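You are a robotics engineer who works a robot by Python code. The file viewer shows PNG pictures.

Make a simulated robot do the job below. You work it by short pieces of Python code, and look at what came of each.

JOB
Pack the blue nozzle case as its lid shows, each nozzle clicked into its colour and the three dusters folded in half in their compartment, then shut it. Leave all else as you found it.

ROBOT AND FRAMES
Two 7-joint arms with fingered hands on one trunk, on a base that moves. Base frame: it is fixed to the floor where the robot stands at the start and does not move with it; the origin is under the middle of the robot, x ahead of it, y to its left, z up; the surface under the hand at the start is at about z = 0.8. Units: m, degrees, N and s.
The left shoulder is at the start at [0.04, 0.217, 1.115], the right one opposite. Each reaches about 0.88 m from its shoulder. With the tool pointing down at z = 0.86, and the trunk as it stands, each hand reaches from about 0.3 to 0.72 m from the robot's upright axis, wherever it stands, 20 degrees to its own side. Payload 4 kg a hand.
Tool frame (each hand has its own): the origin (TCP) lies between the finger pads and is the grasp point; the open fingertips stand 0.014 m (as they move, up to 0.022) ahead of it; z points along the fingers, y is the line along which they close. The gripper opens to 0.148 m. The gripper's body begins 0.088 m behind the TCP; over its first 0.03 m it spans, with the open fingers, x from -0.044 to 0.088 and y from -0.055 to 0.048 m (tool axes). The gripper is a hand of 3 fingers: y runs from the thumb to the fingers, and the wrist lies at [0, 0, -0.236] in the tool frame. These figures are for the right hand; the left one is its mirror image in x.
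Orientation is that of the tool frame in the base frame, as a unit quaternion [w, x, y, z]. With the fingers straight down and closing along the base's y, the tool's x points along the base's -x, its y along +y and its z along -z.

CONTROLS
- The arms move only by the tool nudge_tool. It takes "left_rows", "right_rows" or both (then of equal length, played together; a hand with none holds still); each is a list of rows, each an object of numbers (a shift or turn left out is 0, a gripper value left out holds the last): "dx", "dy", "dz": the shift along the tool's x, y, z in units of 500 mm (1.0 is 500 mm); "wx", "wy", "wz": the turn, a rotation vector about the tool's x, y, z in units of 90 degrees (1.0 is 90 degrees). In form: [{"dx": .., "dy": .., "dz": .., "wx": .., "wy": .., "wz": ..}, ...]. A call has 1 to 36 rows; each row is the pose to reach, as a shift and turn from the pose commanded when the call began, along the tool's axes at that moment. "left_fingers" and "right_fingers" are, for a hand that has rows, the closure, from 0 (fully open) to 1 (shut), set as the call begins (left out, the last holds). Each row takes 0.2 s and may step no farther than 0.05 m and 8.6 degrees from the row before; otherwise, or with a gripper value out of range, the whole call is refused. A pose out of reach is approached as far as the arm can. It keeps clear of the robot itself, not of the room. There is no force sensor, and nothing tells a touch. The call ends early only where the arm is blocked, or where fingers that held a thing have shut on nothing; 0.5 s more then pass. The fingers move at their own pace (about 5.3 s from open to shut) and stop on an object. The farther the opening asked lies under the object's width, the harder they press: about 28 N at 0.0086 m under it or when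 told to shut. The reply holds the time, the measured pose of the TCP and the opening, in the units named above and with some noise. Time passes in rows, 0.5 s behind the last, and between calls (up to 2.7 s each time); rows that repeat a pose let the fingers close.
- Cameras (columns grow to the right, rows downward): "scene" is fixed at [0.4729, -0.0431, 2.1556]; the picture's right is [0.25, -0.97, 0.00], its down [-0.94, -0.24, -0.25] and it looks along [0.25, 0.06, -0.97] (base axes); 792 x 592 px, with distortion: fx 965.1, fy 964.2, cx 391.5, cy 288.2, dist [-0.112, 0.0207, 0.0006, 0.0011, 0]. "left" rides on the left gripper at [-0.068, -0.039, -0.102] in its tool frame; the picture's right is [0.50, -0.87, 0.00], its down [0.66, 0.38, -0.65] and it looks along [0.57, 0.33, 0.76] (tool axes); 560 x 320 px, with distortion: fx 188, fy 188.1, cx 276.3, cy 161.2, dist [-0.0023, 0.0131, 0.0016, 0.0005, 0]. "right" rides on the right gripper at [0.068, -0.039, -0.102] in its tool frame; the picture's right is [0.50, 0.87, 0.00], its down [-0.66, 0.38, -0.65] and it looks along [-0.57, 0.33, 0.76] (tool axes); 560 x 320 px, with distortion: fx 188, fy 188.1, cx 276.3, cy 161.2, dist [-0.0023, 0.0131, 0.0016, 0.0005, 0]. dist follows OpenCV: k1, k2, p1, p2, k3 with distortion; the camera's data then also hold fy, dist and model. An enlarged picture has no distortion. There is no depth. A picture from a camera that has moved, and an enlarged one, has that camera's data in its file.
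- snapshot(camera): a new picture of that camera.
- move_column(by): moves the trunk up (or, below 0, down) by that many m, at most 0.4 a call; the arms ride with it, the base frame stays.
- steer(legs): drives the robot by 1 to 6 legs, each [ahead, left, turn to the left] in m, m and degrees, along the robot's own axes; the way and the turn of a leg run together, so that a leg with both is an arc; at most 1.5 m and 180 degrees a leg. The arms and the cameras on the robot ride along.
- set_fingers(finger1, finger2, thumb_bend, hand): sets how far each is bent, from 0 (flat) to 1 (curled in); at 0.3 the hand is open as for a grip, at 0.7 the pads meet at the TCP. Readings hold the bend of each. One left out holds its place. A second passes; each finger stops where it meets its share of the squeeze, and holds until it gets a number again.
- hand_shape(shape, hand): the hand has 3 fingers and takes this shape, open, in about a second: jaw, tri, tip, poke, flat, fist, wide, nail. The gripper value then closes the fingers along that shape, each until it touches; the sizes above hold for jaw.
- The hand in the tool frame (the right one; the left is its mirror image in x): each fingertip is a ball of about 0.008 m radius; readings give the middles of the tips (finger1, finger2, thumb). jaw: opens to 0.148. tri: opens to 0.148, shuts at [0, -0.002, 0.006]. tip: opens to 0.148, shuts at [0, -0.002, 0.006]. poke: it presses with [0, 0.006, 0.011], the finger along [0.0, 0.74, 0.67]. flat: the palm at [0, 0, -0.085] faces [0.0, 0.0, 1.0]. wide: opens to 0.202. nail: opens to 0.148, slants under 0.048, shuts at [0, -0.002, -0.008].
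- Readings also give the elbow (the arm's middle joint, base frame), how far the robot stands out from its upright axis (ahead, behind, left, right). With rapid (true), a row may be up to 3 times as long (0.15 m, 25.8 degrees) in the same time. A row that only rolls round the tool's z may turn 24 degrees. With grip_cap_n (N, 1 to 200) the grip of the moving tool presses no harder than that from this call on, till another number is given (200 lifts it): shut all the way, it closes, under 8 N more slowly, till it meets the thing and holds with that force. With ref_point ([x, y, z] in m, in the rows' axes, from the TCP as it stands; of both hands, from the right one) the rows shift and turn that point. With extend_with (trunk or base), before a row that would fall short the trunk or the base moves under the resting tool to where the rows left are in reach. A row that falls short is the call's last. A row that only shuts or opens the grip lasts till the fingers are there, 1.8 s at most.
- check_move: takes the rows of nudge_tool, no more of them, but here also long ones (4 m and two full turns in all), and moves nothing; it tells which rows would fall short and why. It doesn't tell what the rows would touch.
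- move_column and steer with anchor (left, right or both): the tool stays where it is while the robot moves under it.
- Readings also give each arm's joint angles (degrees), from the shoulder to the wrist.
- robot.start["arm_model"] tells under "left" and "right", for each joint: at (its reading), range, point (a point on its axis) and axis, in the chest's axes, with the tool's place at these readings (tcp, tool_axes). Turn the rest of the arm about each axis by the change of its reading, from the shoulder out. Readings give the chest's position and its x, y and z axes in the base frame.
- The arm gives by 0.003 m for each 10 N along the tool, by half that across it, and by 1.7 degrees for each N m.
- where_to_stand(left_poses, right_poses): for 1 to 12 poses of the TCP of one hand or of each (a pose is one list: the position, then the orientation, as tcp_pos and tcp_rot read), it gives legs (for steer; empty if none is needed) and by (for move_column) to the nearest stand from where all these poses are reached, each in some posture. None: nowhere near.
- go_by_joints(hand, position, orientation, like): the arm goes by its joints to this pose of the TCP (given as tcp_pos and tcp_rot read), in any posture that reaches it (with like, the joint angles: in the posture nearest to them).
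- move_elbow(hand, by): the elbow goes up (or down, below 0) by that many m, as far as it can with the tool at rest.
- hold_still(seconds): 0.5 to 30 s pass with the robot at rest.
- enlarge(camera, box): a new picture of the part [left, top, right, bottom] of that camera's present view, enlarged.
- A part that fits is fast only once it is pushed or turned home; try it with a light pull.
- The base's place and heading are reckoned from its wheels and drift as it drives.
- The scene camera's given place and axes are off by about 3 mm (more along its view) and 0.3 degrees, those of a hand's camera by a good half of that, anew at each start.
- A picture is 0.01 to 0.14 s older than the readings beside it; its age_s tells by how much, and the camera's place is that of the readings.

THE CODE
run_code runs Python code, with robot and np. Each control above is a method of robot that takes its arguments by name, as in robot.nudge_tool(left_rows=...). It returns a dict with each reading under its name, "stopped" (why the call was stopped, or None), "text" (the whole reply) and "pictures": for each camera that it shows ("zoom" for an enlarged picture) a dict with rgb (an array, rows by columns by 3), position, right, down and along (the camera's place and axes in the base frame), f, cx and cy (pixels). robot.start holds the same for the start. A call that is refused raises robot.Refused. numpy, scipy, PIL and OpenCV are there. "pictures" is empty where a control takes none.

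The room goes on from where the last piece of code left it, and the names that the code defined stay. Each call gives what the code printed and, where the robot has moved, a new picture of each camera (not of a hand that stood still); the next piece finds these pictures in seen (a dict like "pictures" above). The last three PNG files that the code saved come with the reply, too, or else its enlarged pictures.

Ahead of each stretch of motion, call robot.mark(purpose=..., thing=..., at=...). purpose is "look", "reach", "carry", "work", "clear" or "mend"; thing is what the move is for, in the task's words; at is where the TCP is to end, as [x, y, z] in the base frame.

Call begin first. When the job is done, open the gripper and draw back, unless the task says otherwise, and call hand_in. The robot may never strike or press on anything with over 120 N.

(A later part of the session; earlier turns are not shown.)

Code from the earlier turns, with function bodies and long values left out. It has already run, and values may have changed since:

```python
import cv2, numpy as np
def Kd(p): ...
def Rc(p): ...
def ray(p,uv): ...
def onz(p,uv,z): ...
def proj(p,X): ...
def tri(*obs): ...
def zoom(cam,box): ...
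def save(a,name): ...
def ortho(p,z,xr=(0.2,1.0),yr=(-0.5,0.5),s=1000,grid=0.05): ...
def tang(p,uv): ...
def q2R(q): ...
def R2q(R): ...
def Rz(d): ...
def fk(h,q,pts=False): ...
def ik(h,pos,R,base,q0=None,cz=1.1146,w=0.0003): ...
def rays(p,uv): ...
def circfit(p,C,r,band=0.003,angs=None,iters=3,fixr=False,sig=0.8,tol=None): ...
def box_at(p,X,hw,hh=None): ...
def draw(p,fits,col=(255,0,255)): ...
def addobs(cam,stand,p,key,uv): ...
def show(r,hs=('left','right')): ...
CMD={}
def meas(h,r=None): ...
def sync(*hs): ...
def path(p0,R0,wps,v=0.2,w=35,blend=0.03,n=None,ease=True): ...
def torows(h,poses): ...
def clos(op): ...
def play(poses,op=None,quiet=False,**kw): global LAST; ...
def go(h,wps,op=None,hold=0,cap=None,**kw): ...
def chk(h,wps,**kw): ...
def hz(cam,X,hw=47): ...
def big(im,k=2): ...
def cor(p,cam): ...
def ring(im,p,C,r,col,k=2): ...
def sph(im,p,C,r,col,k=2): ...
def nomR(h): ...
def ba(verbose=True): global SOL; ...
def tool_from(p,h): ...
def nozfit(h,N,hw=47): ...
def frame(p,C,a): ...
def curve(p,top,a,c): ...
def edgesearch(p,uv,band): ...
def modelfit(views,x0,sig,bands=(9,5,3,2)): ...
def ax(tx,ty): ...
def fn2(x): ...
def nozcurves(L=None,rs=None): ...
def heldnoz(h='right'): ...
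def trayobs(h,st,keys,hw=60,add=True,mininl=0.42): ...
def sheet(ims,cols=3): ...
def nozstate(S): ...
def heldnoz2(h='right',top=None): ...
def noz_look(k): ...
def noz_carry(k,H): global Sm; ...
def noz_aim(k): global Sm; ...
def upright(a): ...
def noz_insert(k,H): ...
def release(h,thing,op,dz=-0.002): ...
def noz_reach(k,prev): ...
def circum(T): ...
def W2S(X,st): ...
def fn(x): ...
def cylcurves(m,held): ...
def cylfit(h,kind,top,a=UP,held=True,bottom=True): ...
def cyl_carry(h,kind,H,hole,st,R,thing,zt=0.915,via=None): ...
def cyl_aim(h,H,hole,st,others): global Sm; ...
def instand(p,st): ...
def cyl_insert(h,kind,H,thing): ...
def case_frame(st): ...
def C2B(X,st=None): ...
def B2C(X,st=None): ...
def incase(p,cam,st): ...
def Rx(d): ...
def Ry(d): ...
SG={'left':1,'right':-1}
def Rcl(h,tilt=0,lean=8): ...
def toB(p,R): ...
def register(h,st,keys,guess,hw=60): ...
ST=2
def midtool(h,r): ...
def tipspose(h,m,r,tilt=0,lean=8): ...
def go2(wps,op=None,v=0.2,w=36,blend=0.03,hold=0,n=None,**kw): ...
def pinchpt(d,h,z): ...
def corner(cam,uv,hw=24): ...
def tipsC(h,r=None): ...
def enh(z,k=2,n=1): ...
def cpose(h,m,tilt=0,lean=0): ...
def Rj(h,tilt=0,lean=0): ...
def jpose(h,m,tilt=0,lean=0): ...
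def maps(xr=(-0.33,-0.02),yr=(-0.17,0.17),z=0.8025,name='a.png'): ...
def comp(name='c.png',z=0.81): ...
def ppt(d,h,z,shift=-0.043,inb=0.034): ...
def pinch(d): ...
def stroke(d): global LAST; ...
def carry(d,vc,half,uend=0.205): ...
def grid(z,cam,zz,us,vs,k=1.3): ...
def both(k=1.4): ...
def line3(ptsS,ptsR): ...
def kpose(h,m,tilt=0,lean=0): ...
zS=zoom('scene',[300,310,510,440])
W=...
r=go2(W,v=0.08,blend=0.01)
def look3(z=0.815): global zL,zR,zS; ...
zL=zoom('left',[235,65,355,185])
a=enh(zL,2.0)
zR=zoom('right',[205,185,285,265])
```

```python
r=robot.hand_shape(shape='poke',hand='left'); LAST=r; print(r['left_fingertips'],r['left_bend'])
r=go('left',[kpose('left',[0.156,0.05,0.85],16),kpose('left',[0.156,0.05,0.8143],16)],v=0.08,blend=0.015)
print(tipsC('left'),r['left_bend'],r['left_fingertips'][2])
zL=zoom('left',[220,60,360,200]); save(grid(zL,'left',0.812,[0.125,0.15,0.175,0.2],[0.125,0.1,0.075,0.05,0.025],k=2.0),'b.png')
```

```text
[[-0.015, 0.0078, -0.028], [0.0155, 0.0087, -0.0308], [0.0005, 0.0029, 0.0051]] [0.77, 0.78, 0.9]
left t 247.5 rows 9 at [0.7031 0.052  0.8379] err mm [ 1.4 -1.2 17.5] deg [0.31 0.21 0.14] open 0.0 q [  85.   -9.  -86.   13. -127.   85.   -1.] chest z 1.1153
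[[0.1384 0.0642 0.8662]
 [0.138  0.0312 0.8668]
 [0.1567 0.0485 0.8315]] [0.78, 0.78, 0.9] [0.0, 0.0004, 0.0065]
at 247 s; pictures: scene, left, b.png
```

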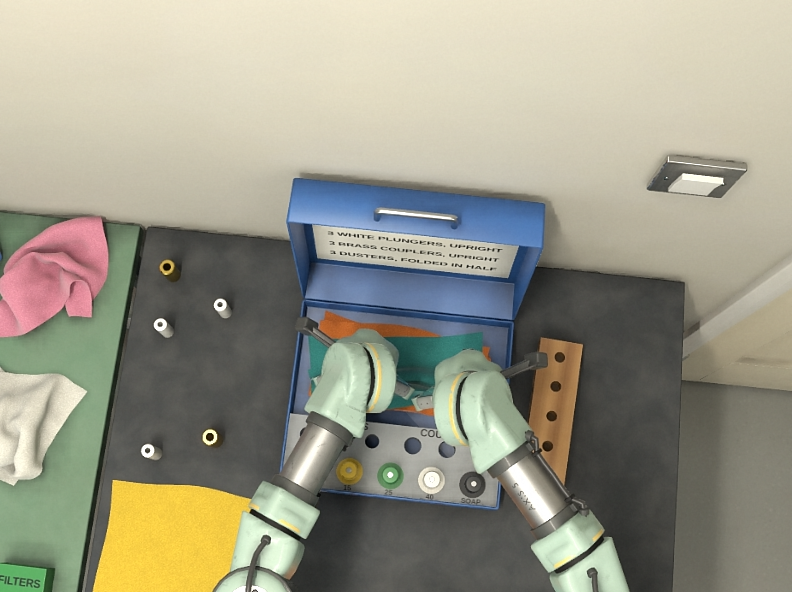

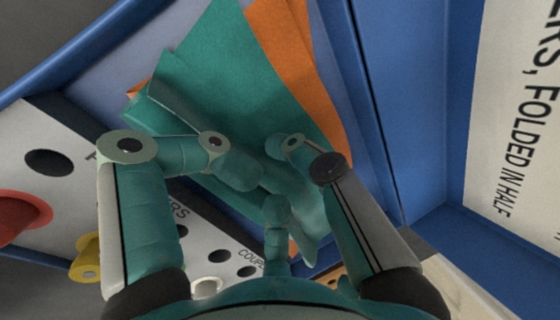

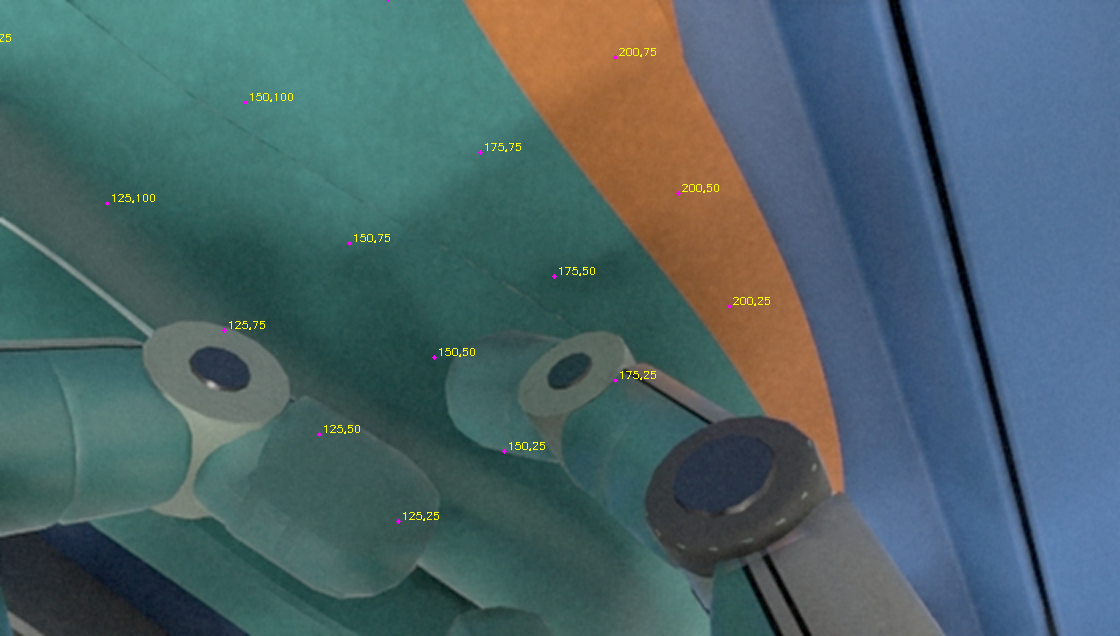

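```python
print(LAST['text'][:600]); print(LAST['text'][-400:])
sync('left')
for tl in (18,20,22):
    W=[kpose('left',[0.157,0.05,0.828],tl),kpose('left',[0.157,0.05,0.8143],tl),kpose('left',[0.183,0.058,0.8143],tl+6)]
    print(tl,robot.check_move(left_rows=torows('left',path(*CMD['left'],W,v=0.05,n=8)))['text'][:400])
```

```text
time_s: 247.5
left_tcp_pos: [0.7031, 0.052, 0.8379]
left_tcp_rot: [-0.106, 0.748, -0.649, 0.088]
left_opening: 0.0
left_shape: poke
left_bend: [0.78, 0.78, 0.9]
left_fingertips: [[-0.016, 0.0085, -0.0317], [0.017, 0.0088, -0.0326], [0.0, 0.0004, 0.0065]]
left_joint angles: [85.3, -9.3, -86.2, 12.8, -126.8, 85.2, -1.2]
left_elbow: [0.358, 0.08, 1.089]
left hand out of reach, approached as far as the arm can: row 7 (row 7: the arm is stretched; short by 0.004 m and 0.0 degrees)
right_tcp_pos: [0.7041, -0.0823, 0.8862]
right_tcp_rot: [-0.119, 0.746, -0.647, 0.104]
right_opening: 0.0
right_shape: 
0, 8.5, -87.8, 49.6, -131.8, 92.0, 14.9]
right_elbow: [0.42, -0.284, 1.111]
left joints allow a turn about the tool's z of: [170.0, -170.0]
trunk travel left (down, up): [-0.287, 0.219]
robot x, y, heading: [-0.0142, -0.0999, 8.0]
stands out: [0.76, 0.28, 0.28, 0.31]
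chest position: [-0.0086, -0.1016, 1.1153]
chest axes: [[0.9901, 0.1402, -0.0059], [-0.1402, 0.9901, 0.0004], [0.0059, 0.0005, 1.0]]
18 every row is in reach
left fingertips at the last pose, as now bent (base frame): [[0.699, 0.079, 0.846], [0.704, 0.046, 0.847], [0.725, 0.066, 0.815]]
20 every row is in reach
left fingertips at the last pose, as now bent (base frame): [[0.698, 0.079, 0.845], [0.702, 0.046, 0.846], [0.725, 0.066, 0.815]]
22 every row is in reach
left fingertips at the last pose, as now bent (base frame): [[0.697, 0.079, 0.844], [0.701, 0.046, 0.845], [0.725, 0.066, 0.815]]
at 247 s; pictures: scene
```

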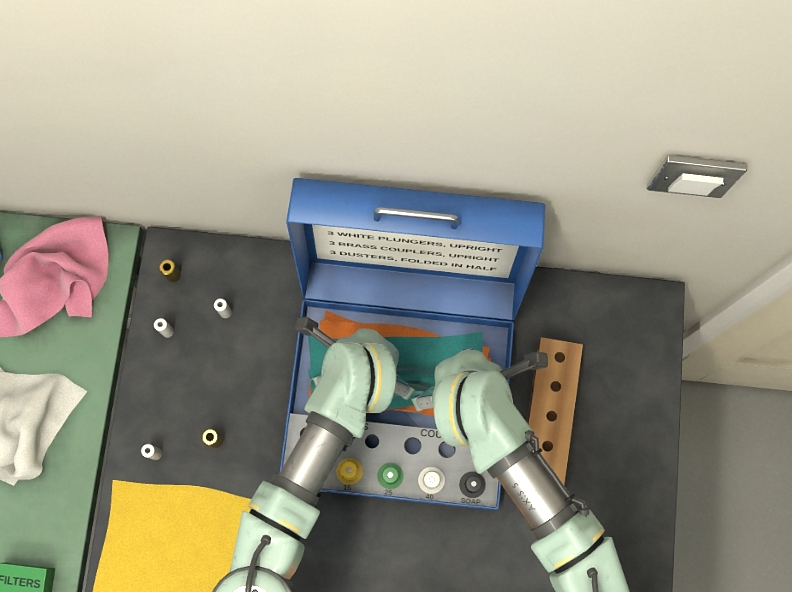

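```python
r=go('left',[kpose('left',[0.156,0.056,0.826],19),kpose('left',[0.156,0.056,0.8143],19)],v=0.05,blend=0.003)
print(tipsC('left')[2],r['left_bend'],r['left_fingertips'][2])
r=go('left',[kpose('left',[0.180,0.063,0.8143],24.5)],v=0.04)
print(tipsC('left')[2],r['left_bend'],r['left_fingertips'][2])
look3(0.812)
```

```text
left t 249.4 rows 5 at [0.6968 0.0604 0.8212] err mm [-3.7  1.3  0.9] deg [-0.07 -0.17 -0.14] open 0.0 q [  83.    2.  -88.   38. -132.   83.   14.] chest z 1.1149
[0.152  0.0576 0.8149] [0.78, 0.78, 0.9] [0.0, 0.0004, 0.0065]
left t 250.8 rows 6 at [0.7185 0.0696 0.8207] err mm [-4.3  0.3  0.7] deg [ 0.05  0.02 -0.2 ] open 0.0 q [  82.    2.  -87.   37. -134.   77.   17.] chest z 1.1149
[0.1753 0.0637 0.8146] [0.78, 0.78, 0.9] [0.0, 0.0004, 0.0065]
at 251 s; pictures: scene, left, b.png, a.png, c.png
```

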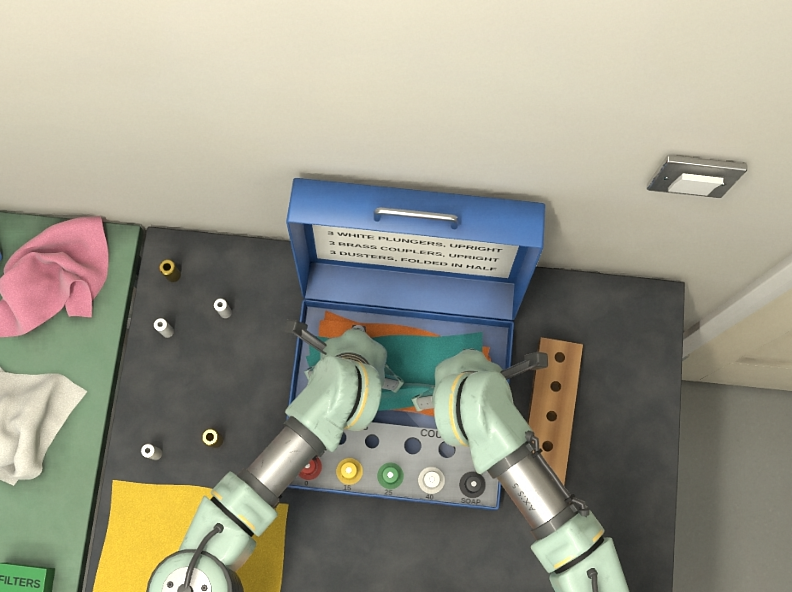

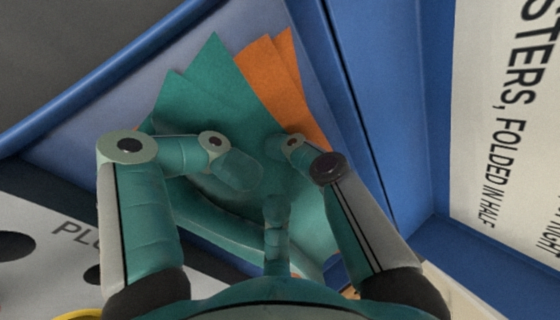

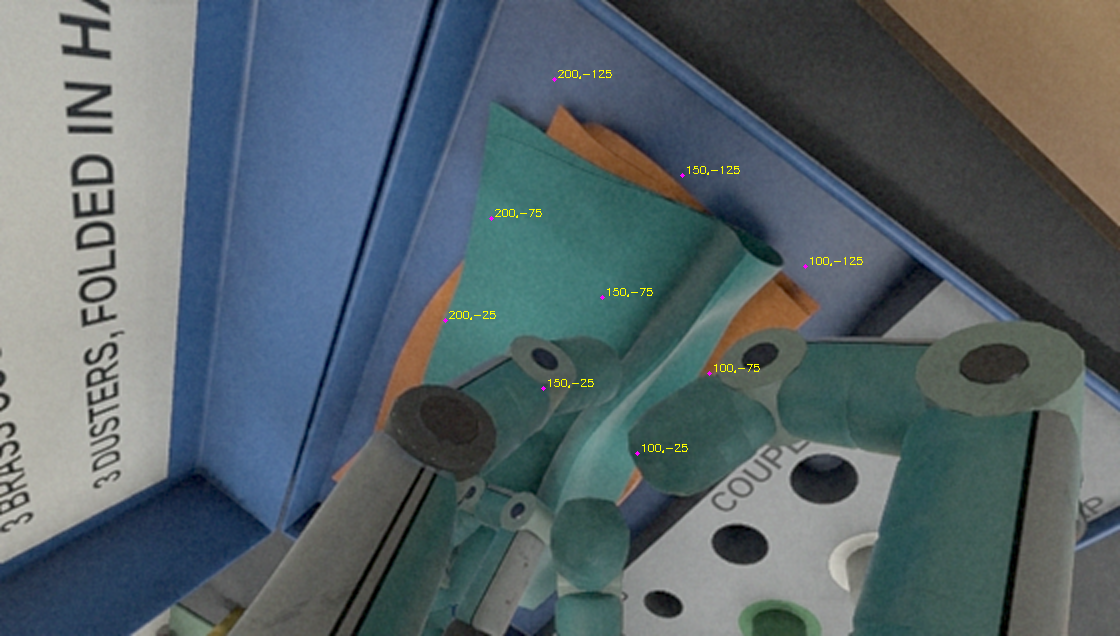

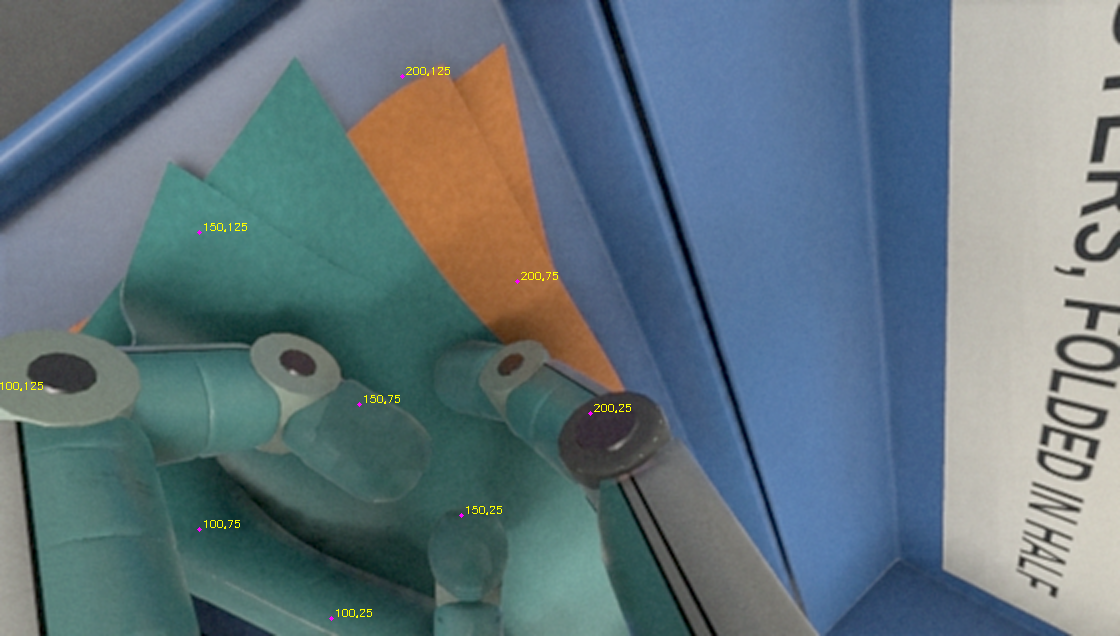

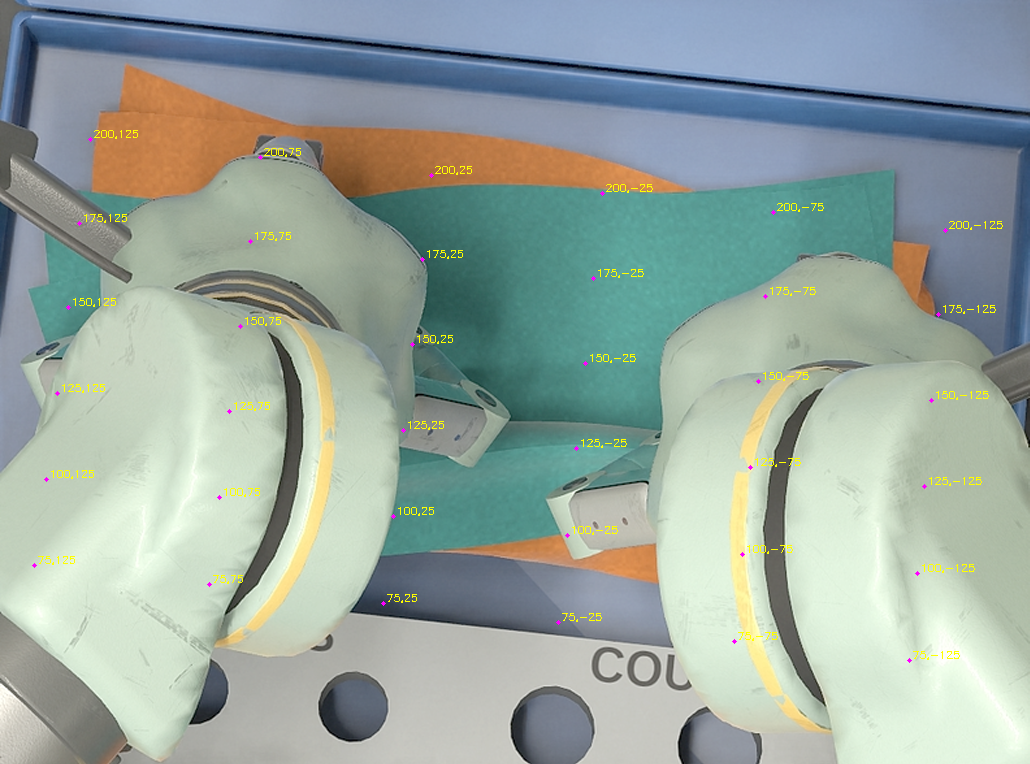

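```python
r=go('left',[kpose('left',[0.178,0.066,0.832],24),kpose('left',[0.158,0.094,0.832],18),kpose('left',[0.158,0.094,0.8142],18)],v=0.07,blend=0.008)
print(tipsC('left')[2],r['left_bend'],r['left_fingertips'][2])
r=go('left',[kpose('left',[0.180,0.094,0.8142],23)],v=0.04)
print(tipsC('left')[2],r['left_bend'],r['left_fingertips'][2])
look3(0.812)
```

```text
left t 252.7 rows 7 at [0.6935 0.0984 0.8209] err mm [-3.8  1.4  0.7] deg [ 0.02 -0.35 -0.21] open 0.0 q [  83.    7.  -88.   41. -130.   83.   12.] chest z 1.1149
[0.1539 0.0957 0.8146] [0.78, 0.78, 0.89] [0.0, 0.0004, 0.0065]
left t 254.2 rows 5 at [0.7146 0.1008 0.8208] err mm [-4.   0.8  0.8] deg [-0.01  0.01 -0.23] open 0.0 q [  82.    5.  -87.   37. -132.   78.   13.] chest z 1.1149
[0.1756 0.0951 0.8147] [0.78, 0.78, 0.89] [0.0, 0.0004, 0.0065]
at 255 s; pictures: scene, left, b.png, a.png, c.png
```

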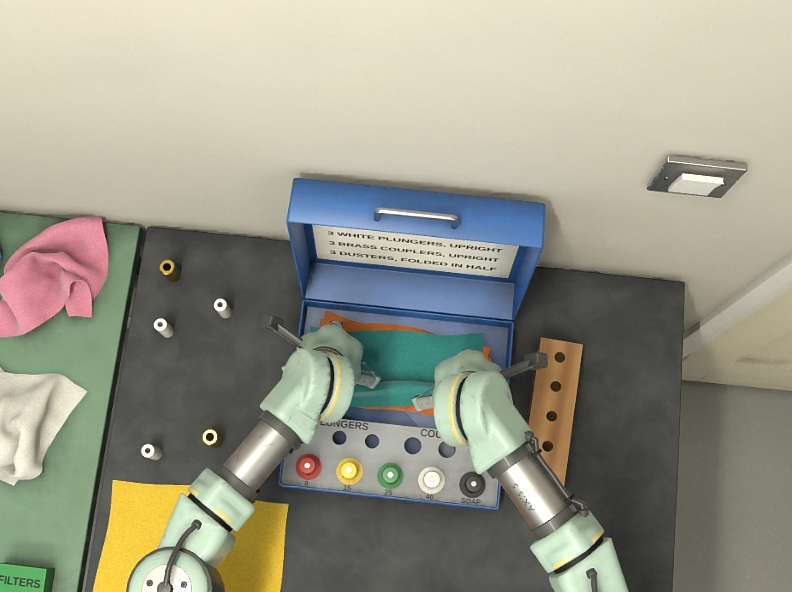

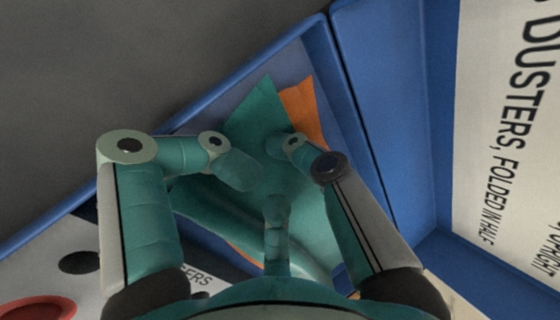

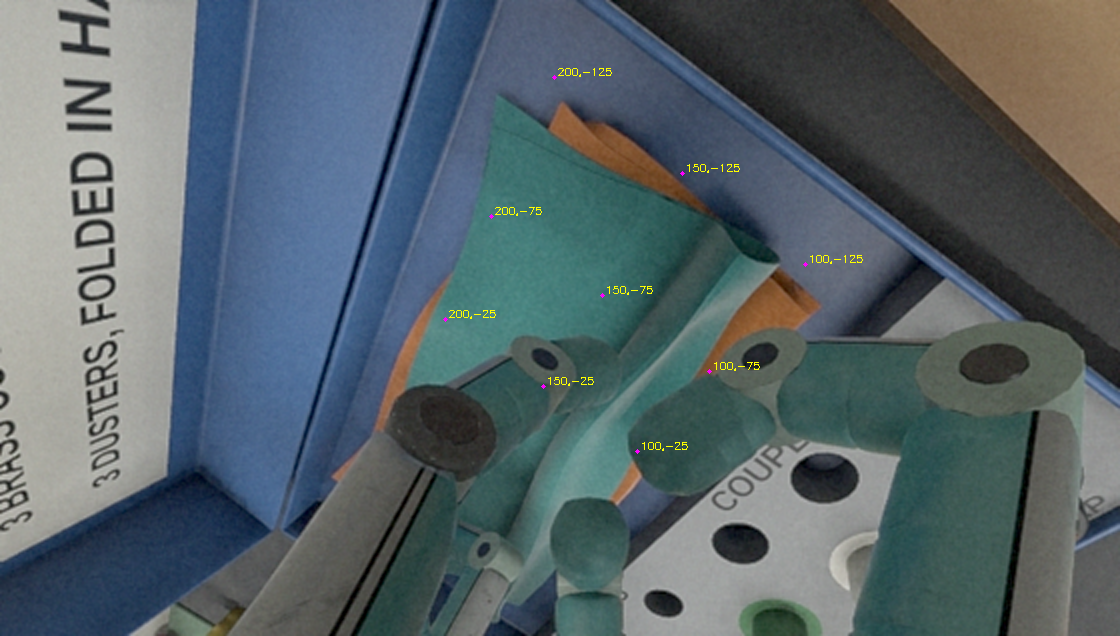

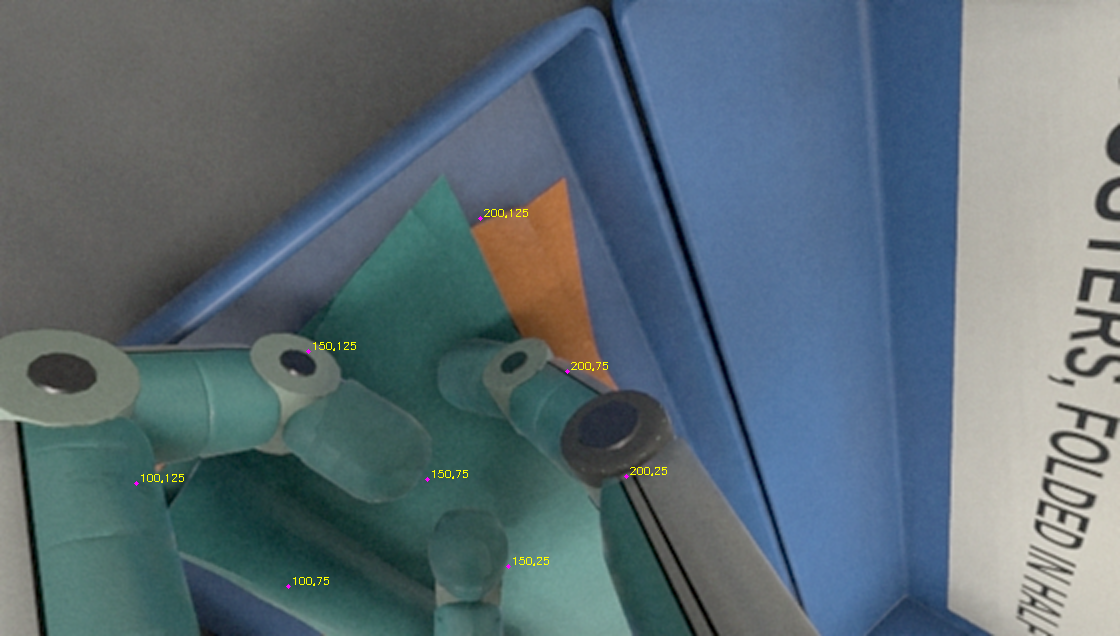

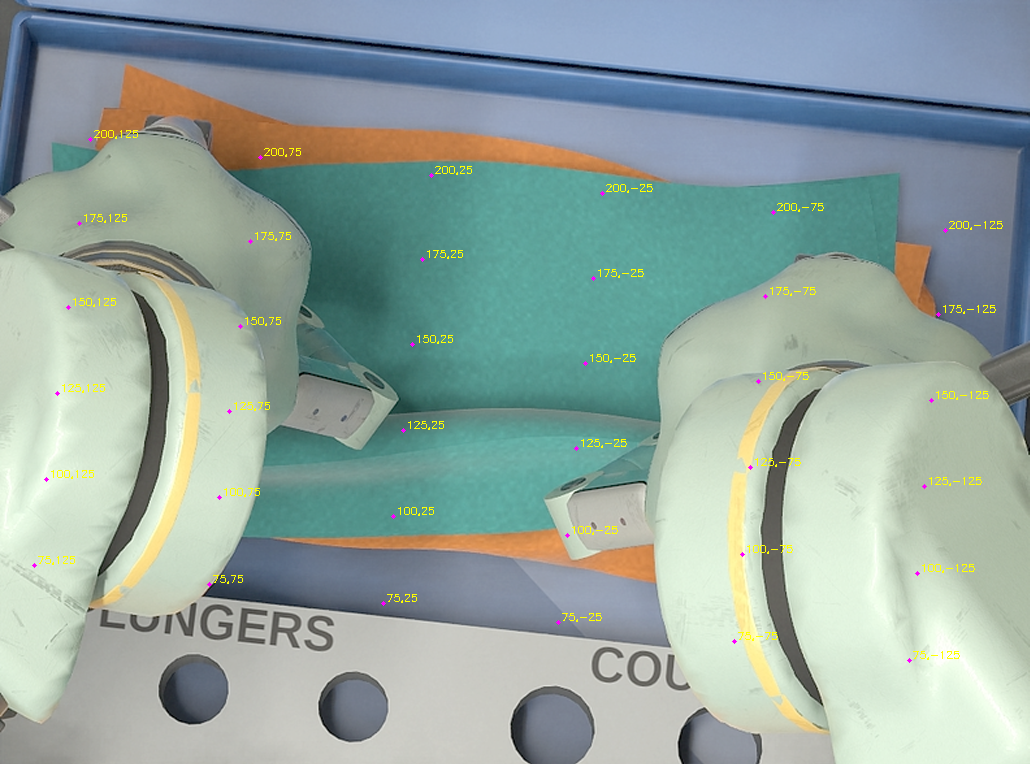

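```python
robot.mark(purpose='clear',thing='teal duster',at=kpose('left',[0.13,0.11,0.89],18)[0].tolist())
r=go('left',[kpose('left',[0.176,0.094,0.84],23),kpose('left',[0.125,0.115,0.895],17)],v=0.12,blend=0.015)
sync('left')
zY=zoom('scene',[80,440,330,592]); qY=incase(zY,'scene',0)
save(ortho(qY,0.803,xr=(-0.2,0.0),yr=(0.1,0.42),s=3000),'a.png')
W={'left':[jpose('left',[-0.05,0.25,0.91],8),jpose('left',ppt('yellow','left',0.87),0),jpose('left',ppt('yellow','left',0.835),-0.6)],
   'right':[jpose('right',[-0.07,0.0,0.91],8),jpose('right',ppt('yellow','right',0.87),0),jpose('right',ppt('yellow','right',0.835),-0.6)]}
n=max(len(path(*CMD[h],W[h],v=0.2)) for h in SG); print(n)
print(robot.check_move(**{h+'_rows':torows(h,path(*CMD[h],W[h],v=0.2,n=n)) for h in SG})['text'])
zL=zoom('left',[200,10,420,240]); save(grid(zL,'left',0.812,[0.1,0.15,0.2],[0.125,0.075,0.025],k=2.0),'b.png')
```

```text
left t 257.4 rows 7 at [0.6582 0.1143 0.9008] err mm [-3.6  1.1 -0.3] deg [-0.2   0.02 -0.09] open 0.0 q [  91.   16.  -90.   59. -129.   94.   16.] chest z 1.1148
15
every row is in reach
left fingertips at the last pose, as now bent (base frame): [[0.281, 0.316, 0.873], [0.286, 0.283, 0.874], [0.292, 0.301, 0.835]]
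right fingertips at the last pose, as now bent (base frame): [[0.306, 0.097, 0.873], [0.303, 0.13, 0.873], [0.313, 0.116, 0.834]]
at 257 s; pictures: scene, left, a.png, b.png
```

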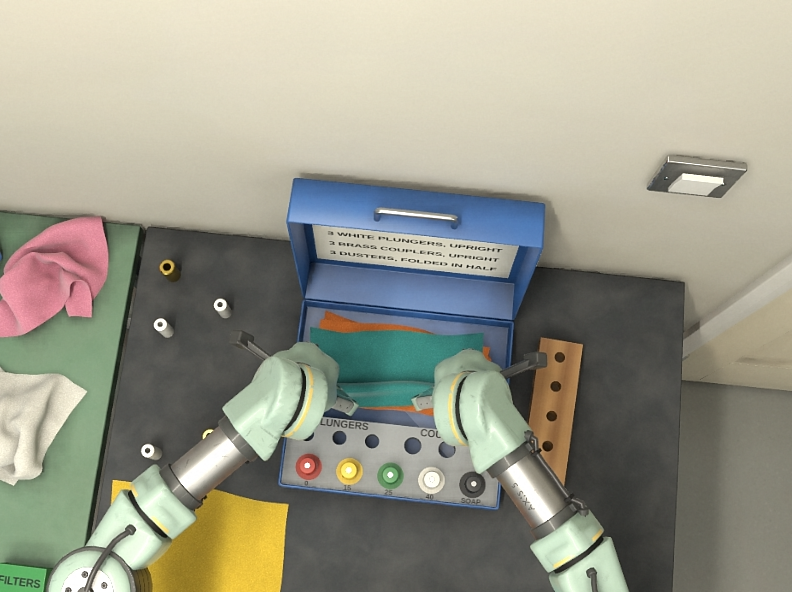

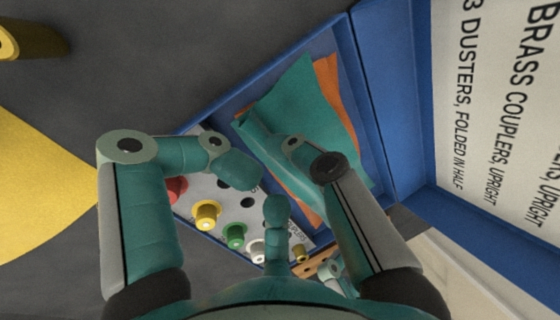

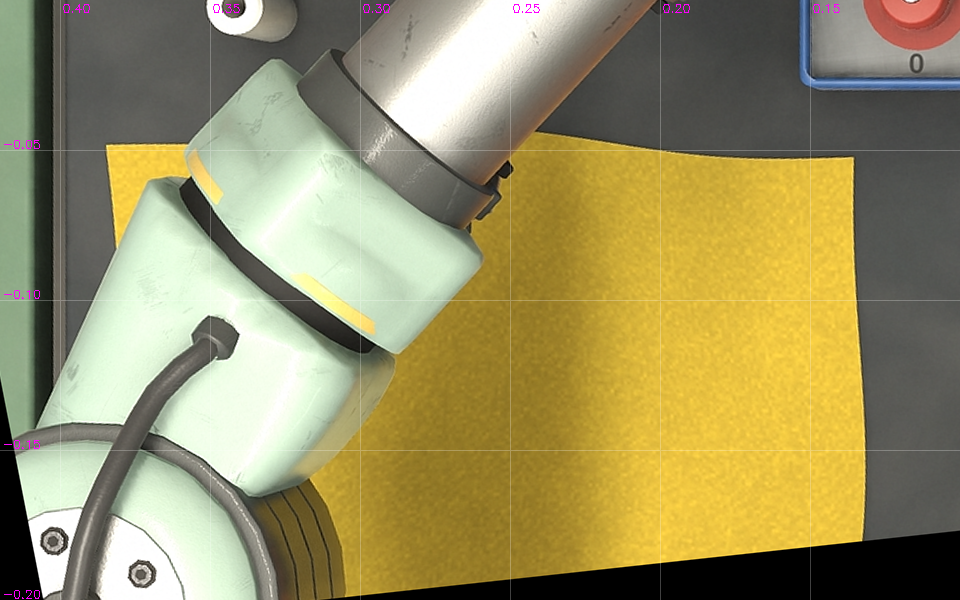

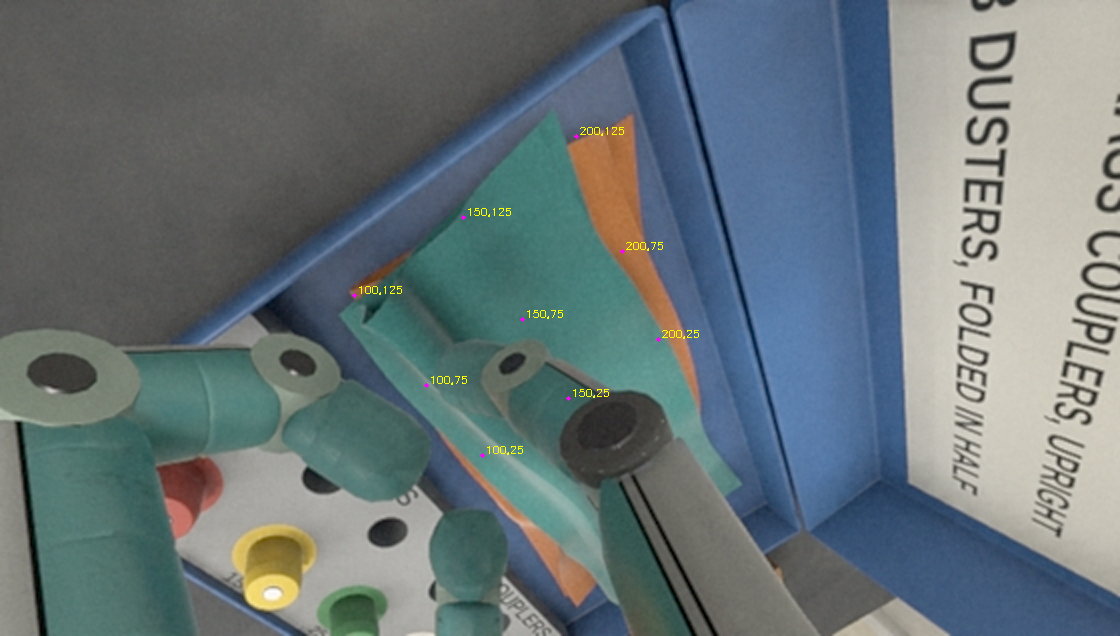

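```python
robot.mark(purpose='reach',thing='yellow duster',at=jpose('right',ppt('yellow','right',0.807),0)[0].tolist())
r=go2(W,v=0.2,blend=0.05) if False else None
W1={h:W[h][:2] for h in SG}
r=go2(W1,v=0.2,blend=0.06)
for h in SG:
    r=robot.set_fingers(finger1=0.69,finger2=0.69,thumb_bend=0.3,hand=h); LAST=r; print(h,r[h+'_bend'],r[h+'_fingertips'],r[h+'_shape'])
for h in SG: print(h,tipsC(h))
zL=zoom('left',[0,0,560,320]); zR=zoom('right',[0,0,560,320])
save(grid(zL,'left',0.803,[-0.3,-0.175,-0.05],[0.386,0.259,0.132],k=2.0),'a.png')
save(grid(zR,'right',0.803,[-0.3,-0.175,-0.05],[0.386,0.259,0.132],k=2.0),'b.png')
```

```text
left t 261.4 rows 14 at [0.2918 0.3016 0.876 ] err mm [-0.3  0.9  0. ] deg [ 0.16  0.01 -0.15] open 0.0 q [  92.   74.  -92.  128. -125.  108.   19.] chest z 1.1161
right t 261.4 rows 14 at [0.3131 0.1156 0.8753] err mm [-1.  -0.4 -0.7] deg [-0.06 -0.25  0.01] open 0.0 q [  86.  -12.  -86.   92. -134.  116.   65.] chest z 1.1161
left [0.77, 0.77, 0.24] [[-0.0067, -0.0002, -0.0146], [0.0069, 0.0006, -0.0149], [0.0006, -0.0728, 0.0086]] fingers
right [0.77, 0.77, 0.22] [[0.0056, 0.0009, -0.0127], [-0.0058, -0.0019, -0.013], [0.0002, -0.0756, 0.0087]] fingers
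left [[-0.2222  0.3625  0.8697]
 [-0.2227  0.3443  0.8701]
 [-0.1315  0.353   0.871 ]]
right [[-0.2229  0.1602  0.888 ]
 [-0.2201  0.1716  0.8883]
 [-0.1463  0.1656  0.8669]]
at 264 s; pictures: scene, right, left, a.png, b.png
```

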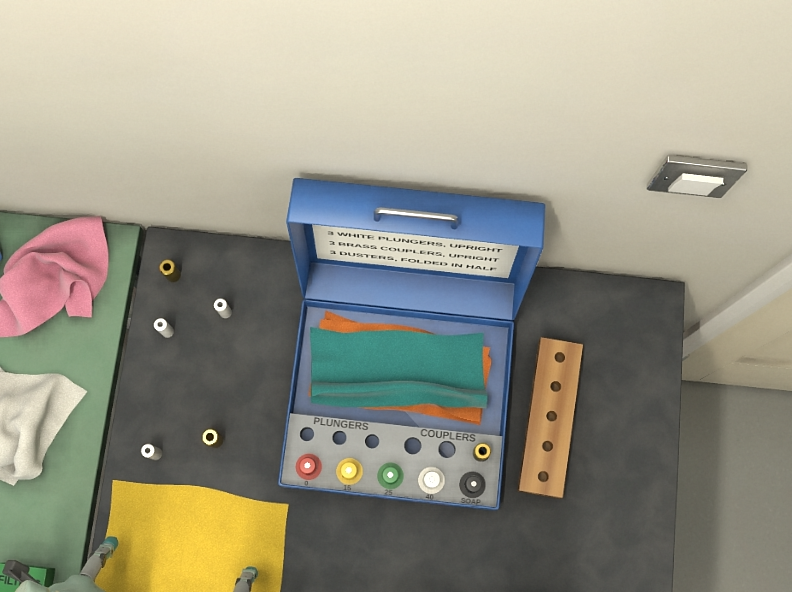

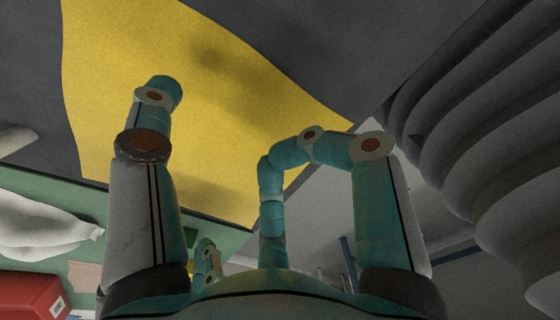

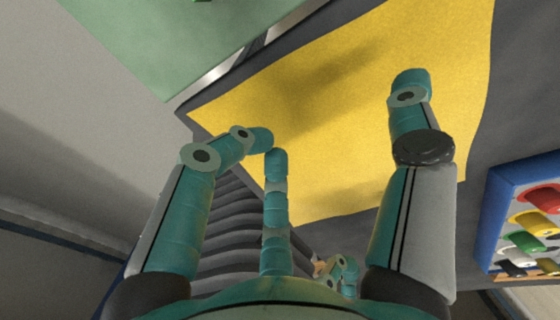

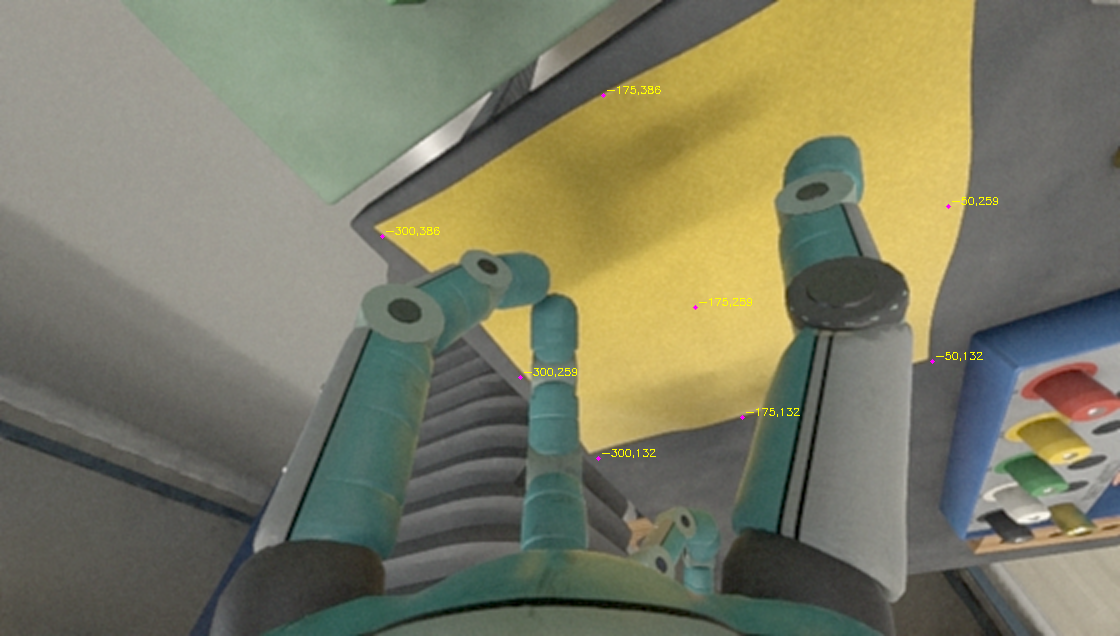

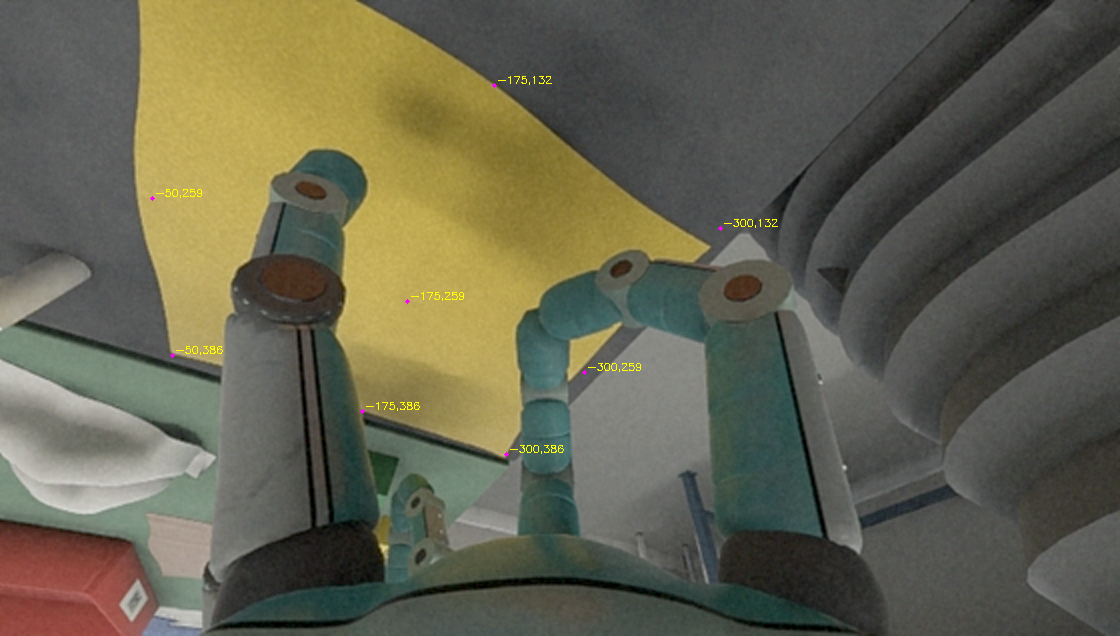

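```python
r=robot.snapshot(camera='right'); print([k for k in r.keys()][:40])
if 'right_bend' in r: print(r['right_bend'],r['right_fingertips'])
save(big(r['pictures']['right']['rgb'],2),'a.png')
comp('c.png',0.815)
```

```text
['stopped', 'text', 'taken', 'pictures']
at 264 s; pictures: a.png, c.png
```

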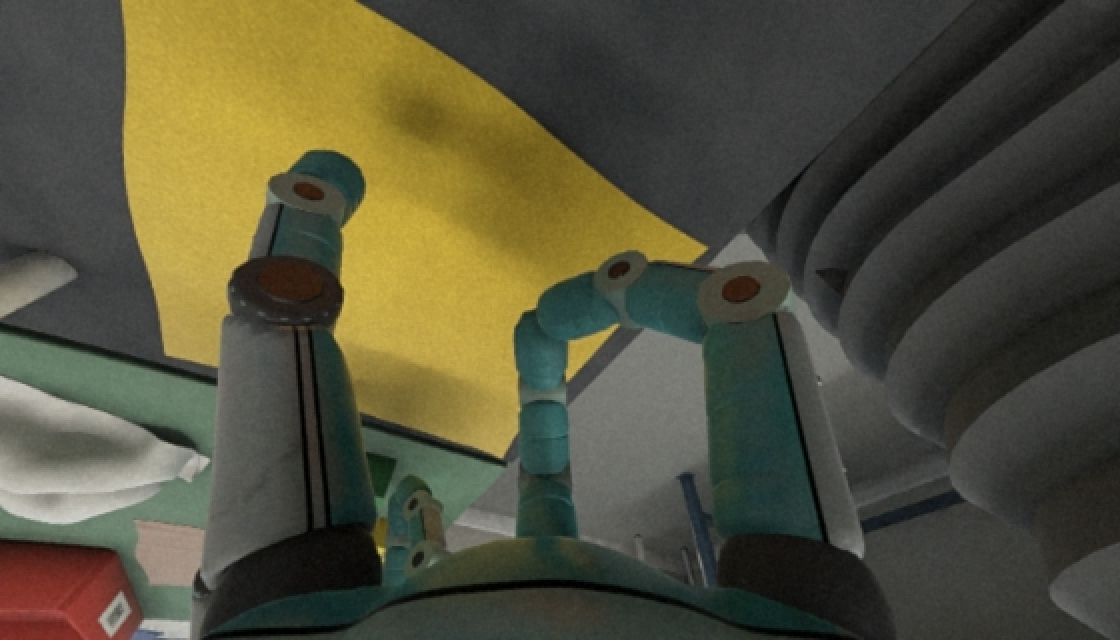

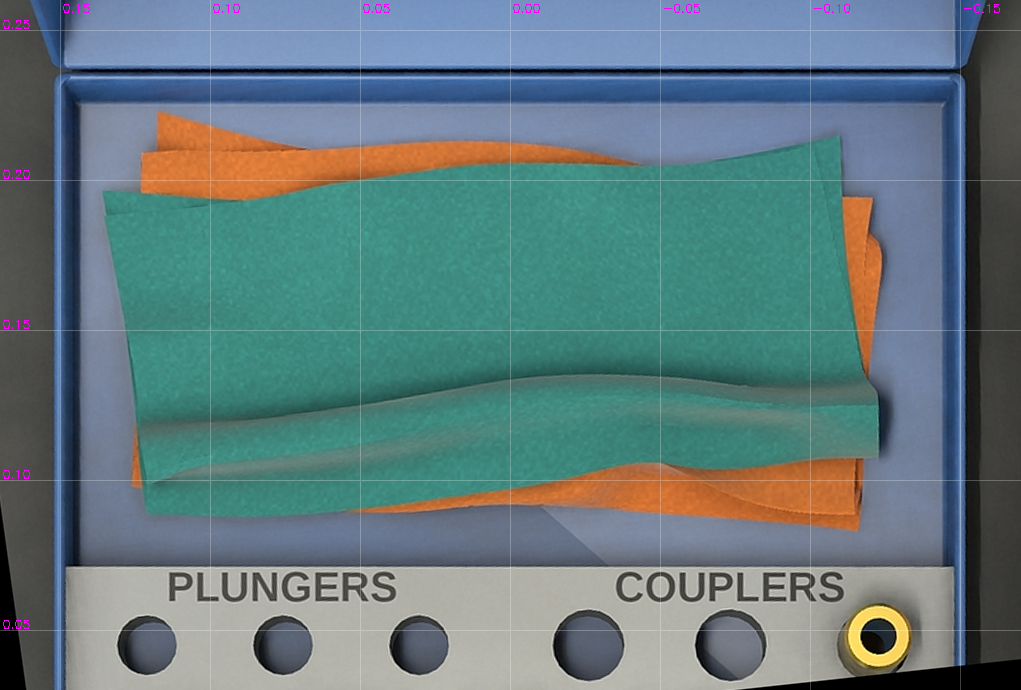

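```python
r=robot.set_fingers(finger1=0.64,finger2=0.64,hand='right'); LAST=r; print(r['right_bend'],r['right_fingertips'],r['left_bend'],r['left_fingertips'])
if max(r['right_bend'][:2])<0.7:
    r=robot.set_fingers(finger1=0.69,finger2=0.69,thumb_bend=0.3,hand='right'); LAST=r; print(r['right_bend'],r['right_fingertips'])
```

```text
[0.64, 0.64, 0.32] [[0.0159, 0.0097, 0.005], [-0.0175, 0.0099, 0.0057], [0.0002, -0.084, 0.0046]] [0.68, 0.69, 0.3] [[-0.0096, 0.005, 0.0063], [0.0095, 0.0047, 0.0057], [-0.0002, -0.0858, 0.0054]]
[0.69, 0.69, 0.31] [[0.0079, 0.0056, 0.0061], [-0.0094, 0.0053, 0.0052], [-0.0003, -0.0855, 0.0044]]
at 266 s; pictures: scene, right
```

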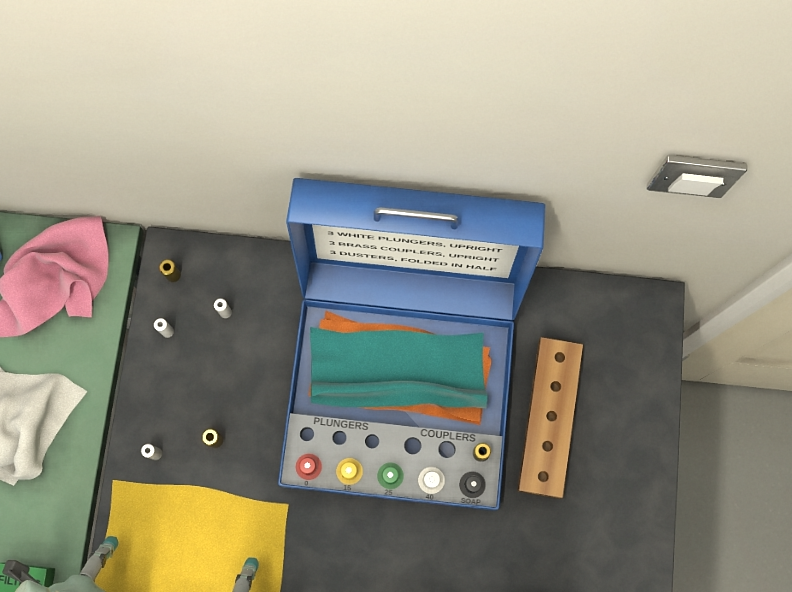

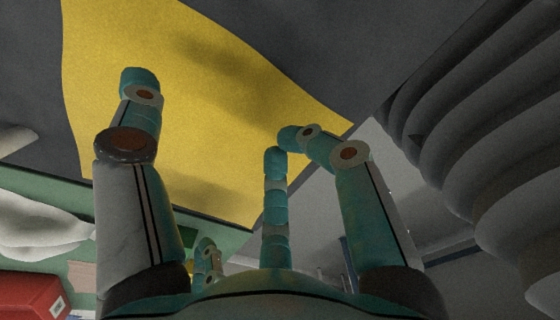

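```python
d='yellow'
r=play({h:[jpose(h,ppt(d,h,z_),-0.6) for z_ in (0.862,0.846,0.83,0.818,0.811,0.8072)] for h in SG})
for h in SG: print(h,tipsC(h))
robot.mark(purpose='work',thing='yellow duster',at=CMD['right'][0].tolist())
for h in SG:
    r=robot.set_fingers(thumb_bend=0.45,hand=h); LAST=r; print(h,r[h+'_bend'],r[h+'_opening'],r['stopped']); print(tipsC(h))
def both(k=1.4):
    zL=zoom('left',[170,30,420,220]); zR=zoom('right',[140,30,390,220])
    save(np.vstack([enh(zL,k),enh(zR,k)]),'a.png'); return zL,zR
zL,zR=both()
```

```text
left t 268.2 rows 6 at [0.2919 0.3007 0.8162] err mm [-0.3 -0.   3. ] deg [ 0.14 -0.18  0.01] open 0.076 q [  83.   73.  -94.  126. -129.   99.   23.] chest z 1.1162
right t 268.2 rows 6 at [0.3128 0.1158 0.8152] err mm [-1.4 -0.2  2. ] deg [-0.03 -0.2   0.1 ] open 0.0754 q [  79.  -12.  -91.   90. -136.  111.   66.] chest z 1.1162
left [[-0.2223  0.3616  0.81  ]
 [-0.222   0.3425  0.8105]
 [-0.1315  0.3522  0.8102]]
right [[-0.2261  0.1578  0.8087]
 [-0.2263  0.1741  0.8096]
 [-0.1368  0.1664  0.8102]]
left [0.69, 0.69, 0.45] 0.0497 None
[[-0.2217  0.3617  0.81  ]
 [-0.2215  0.3426  0.8106]
 [-0.1577  0.3518  0.809 ]]
right [0.69, 0.69, 0.44] 0.0467 None
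[[-0.226   0.1578  0.8089]
 [-0.2261  0.1741  0.8097]
 [-0.1656  0.1664  0.8084]]
at 271 s; pictures: scene, right, left, a.png
```

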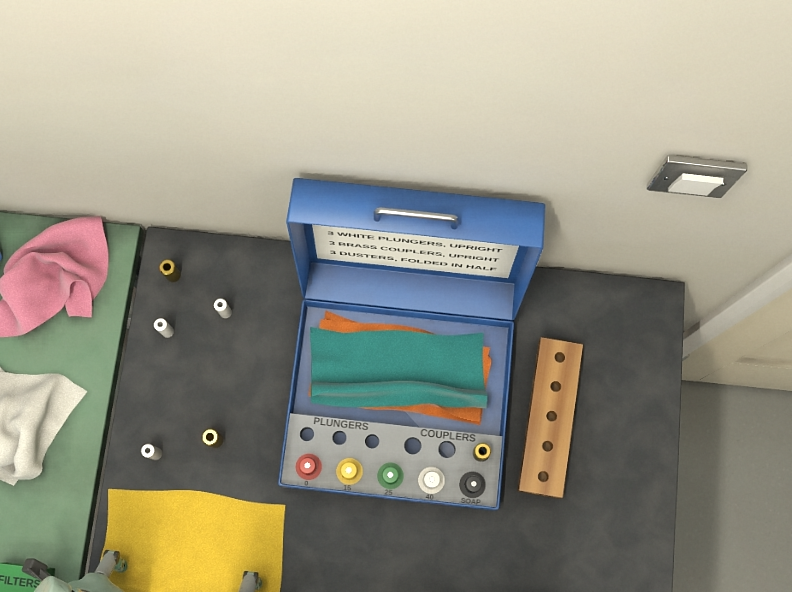

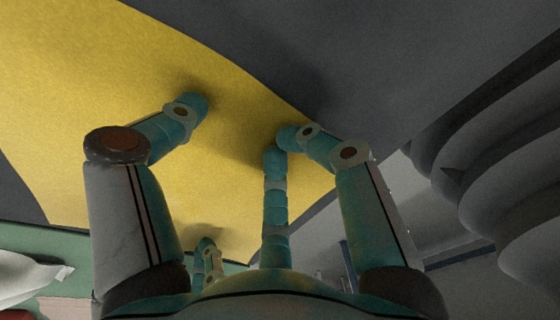

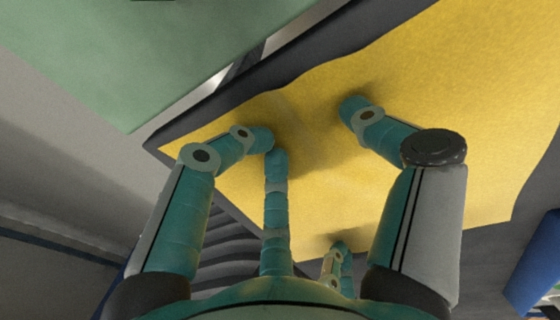

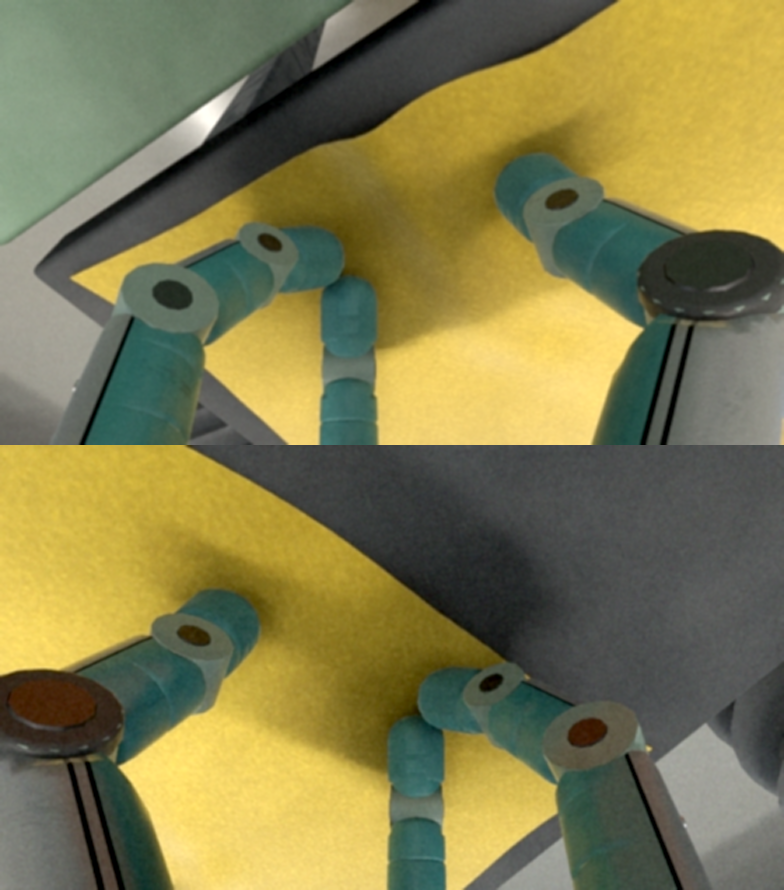

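```python
zL=zoom('left',[0,0,560,320]); zR=zoom('right',[0,0,560,320]); zY=zoom('scene',[80,440,330,592])
a=ortho(incase(zL,'left',ST),0.803,xr=(-0.33,-0.02),yr=(0.1,0.42),s=1800); b=ortho(incase(zR,'right',ST),0.803,xr=(-0.33,-0.02),yr=(0.1,0.42),s=1800)
save(np.hstack([a,b]),'a.png'); save(ortho(incase(zY,'scene',0),0.803,xr=(-0.2,0.0),yr=(0.1,0.42),s=3000),'b.png')
```

```text
at 271 s; pictures: a.png, b.png
```

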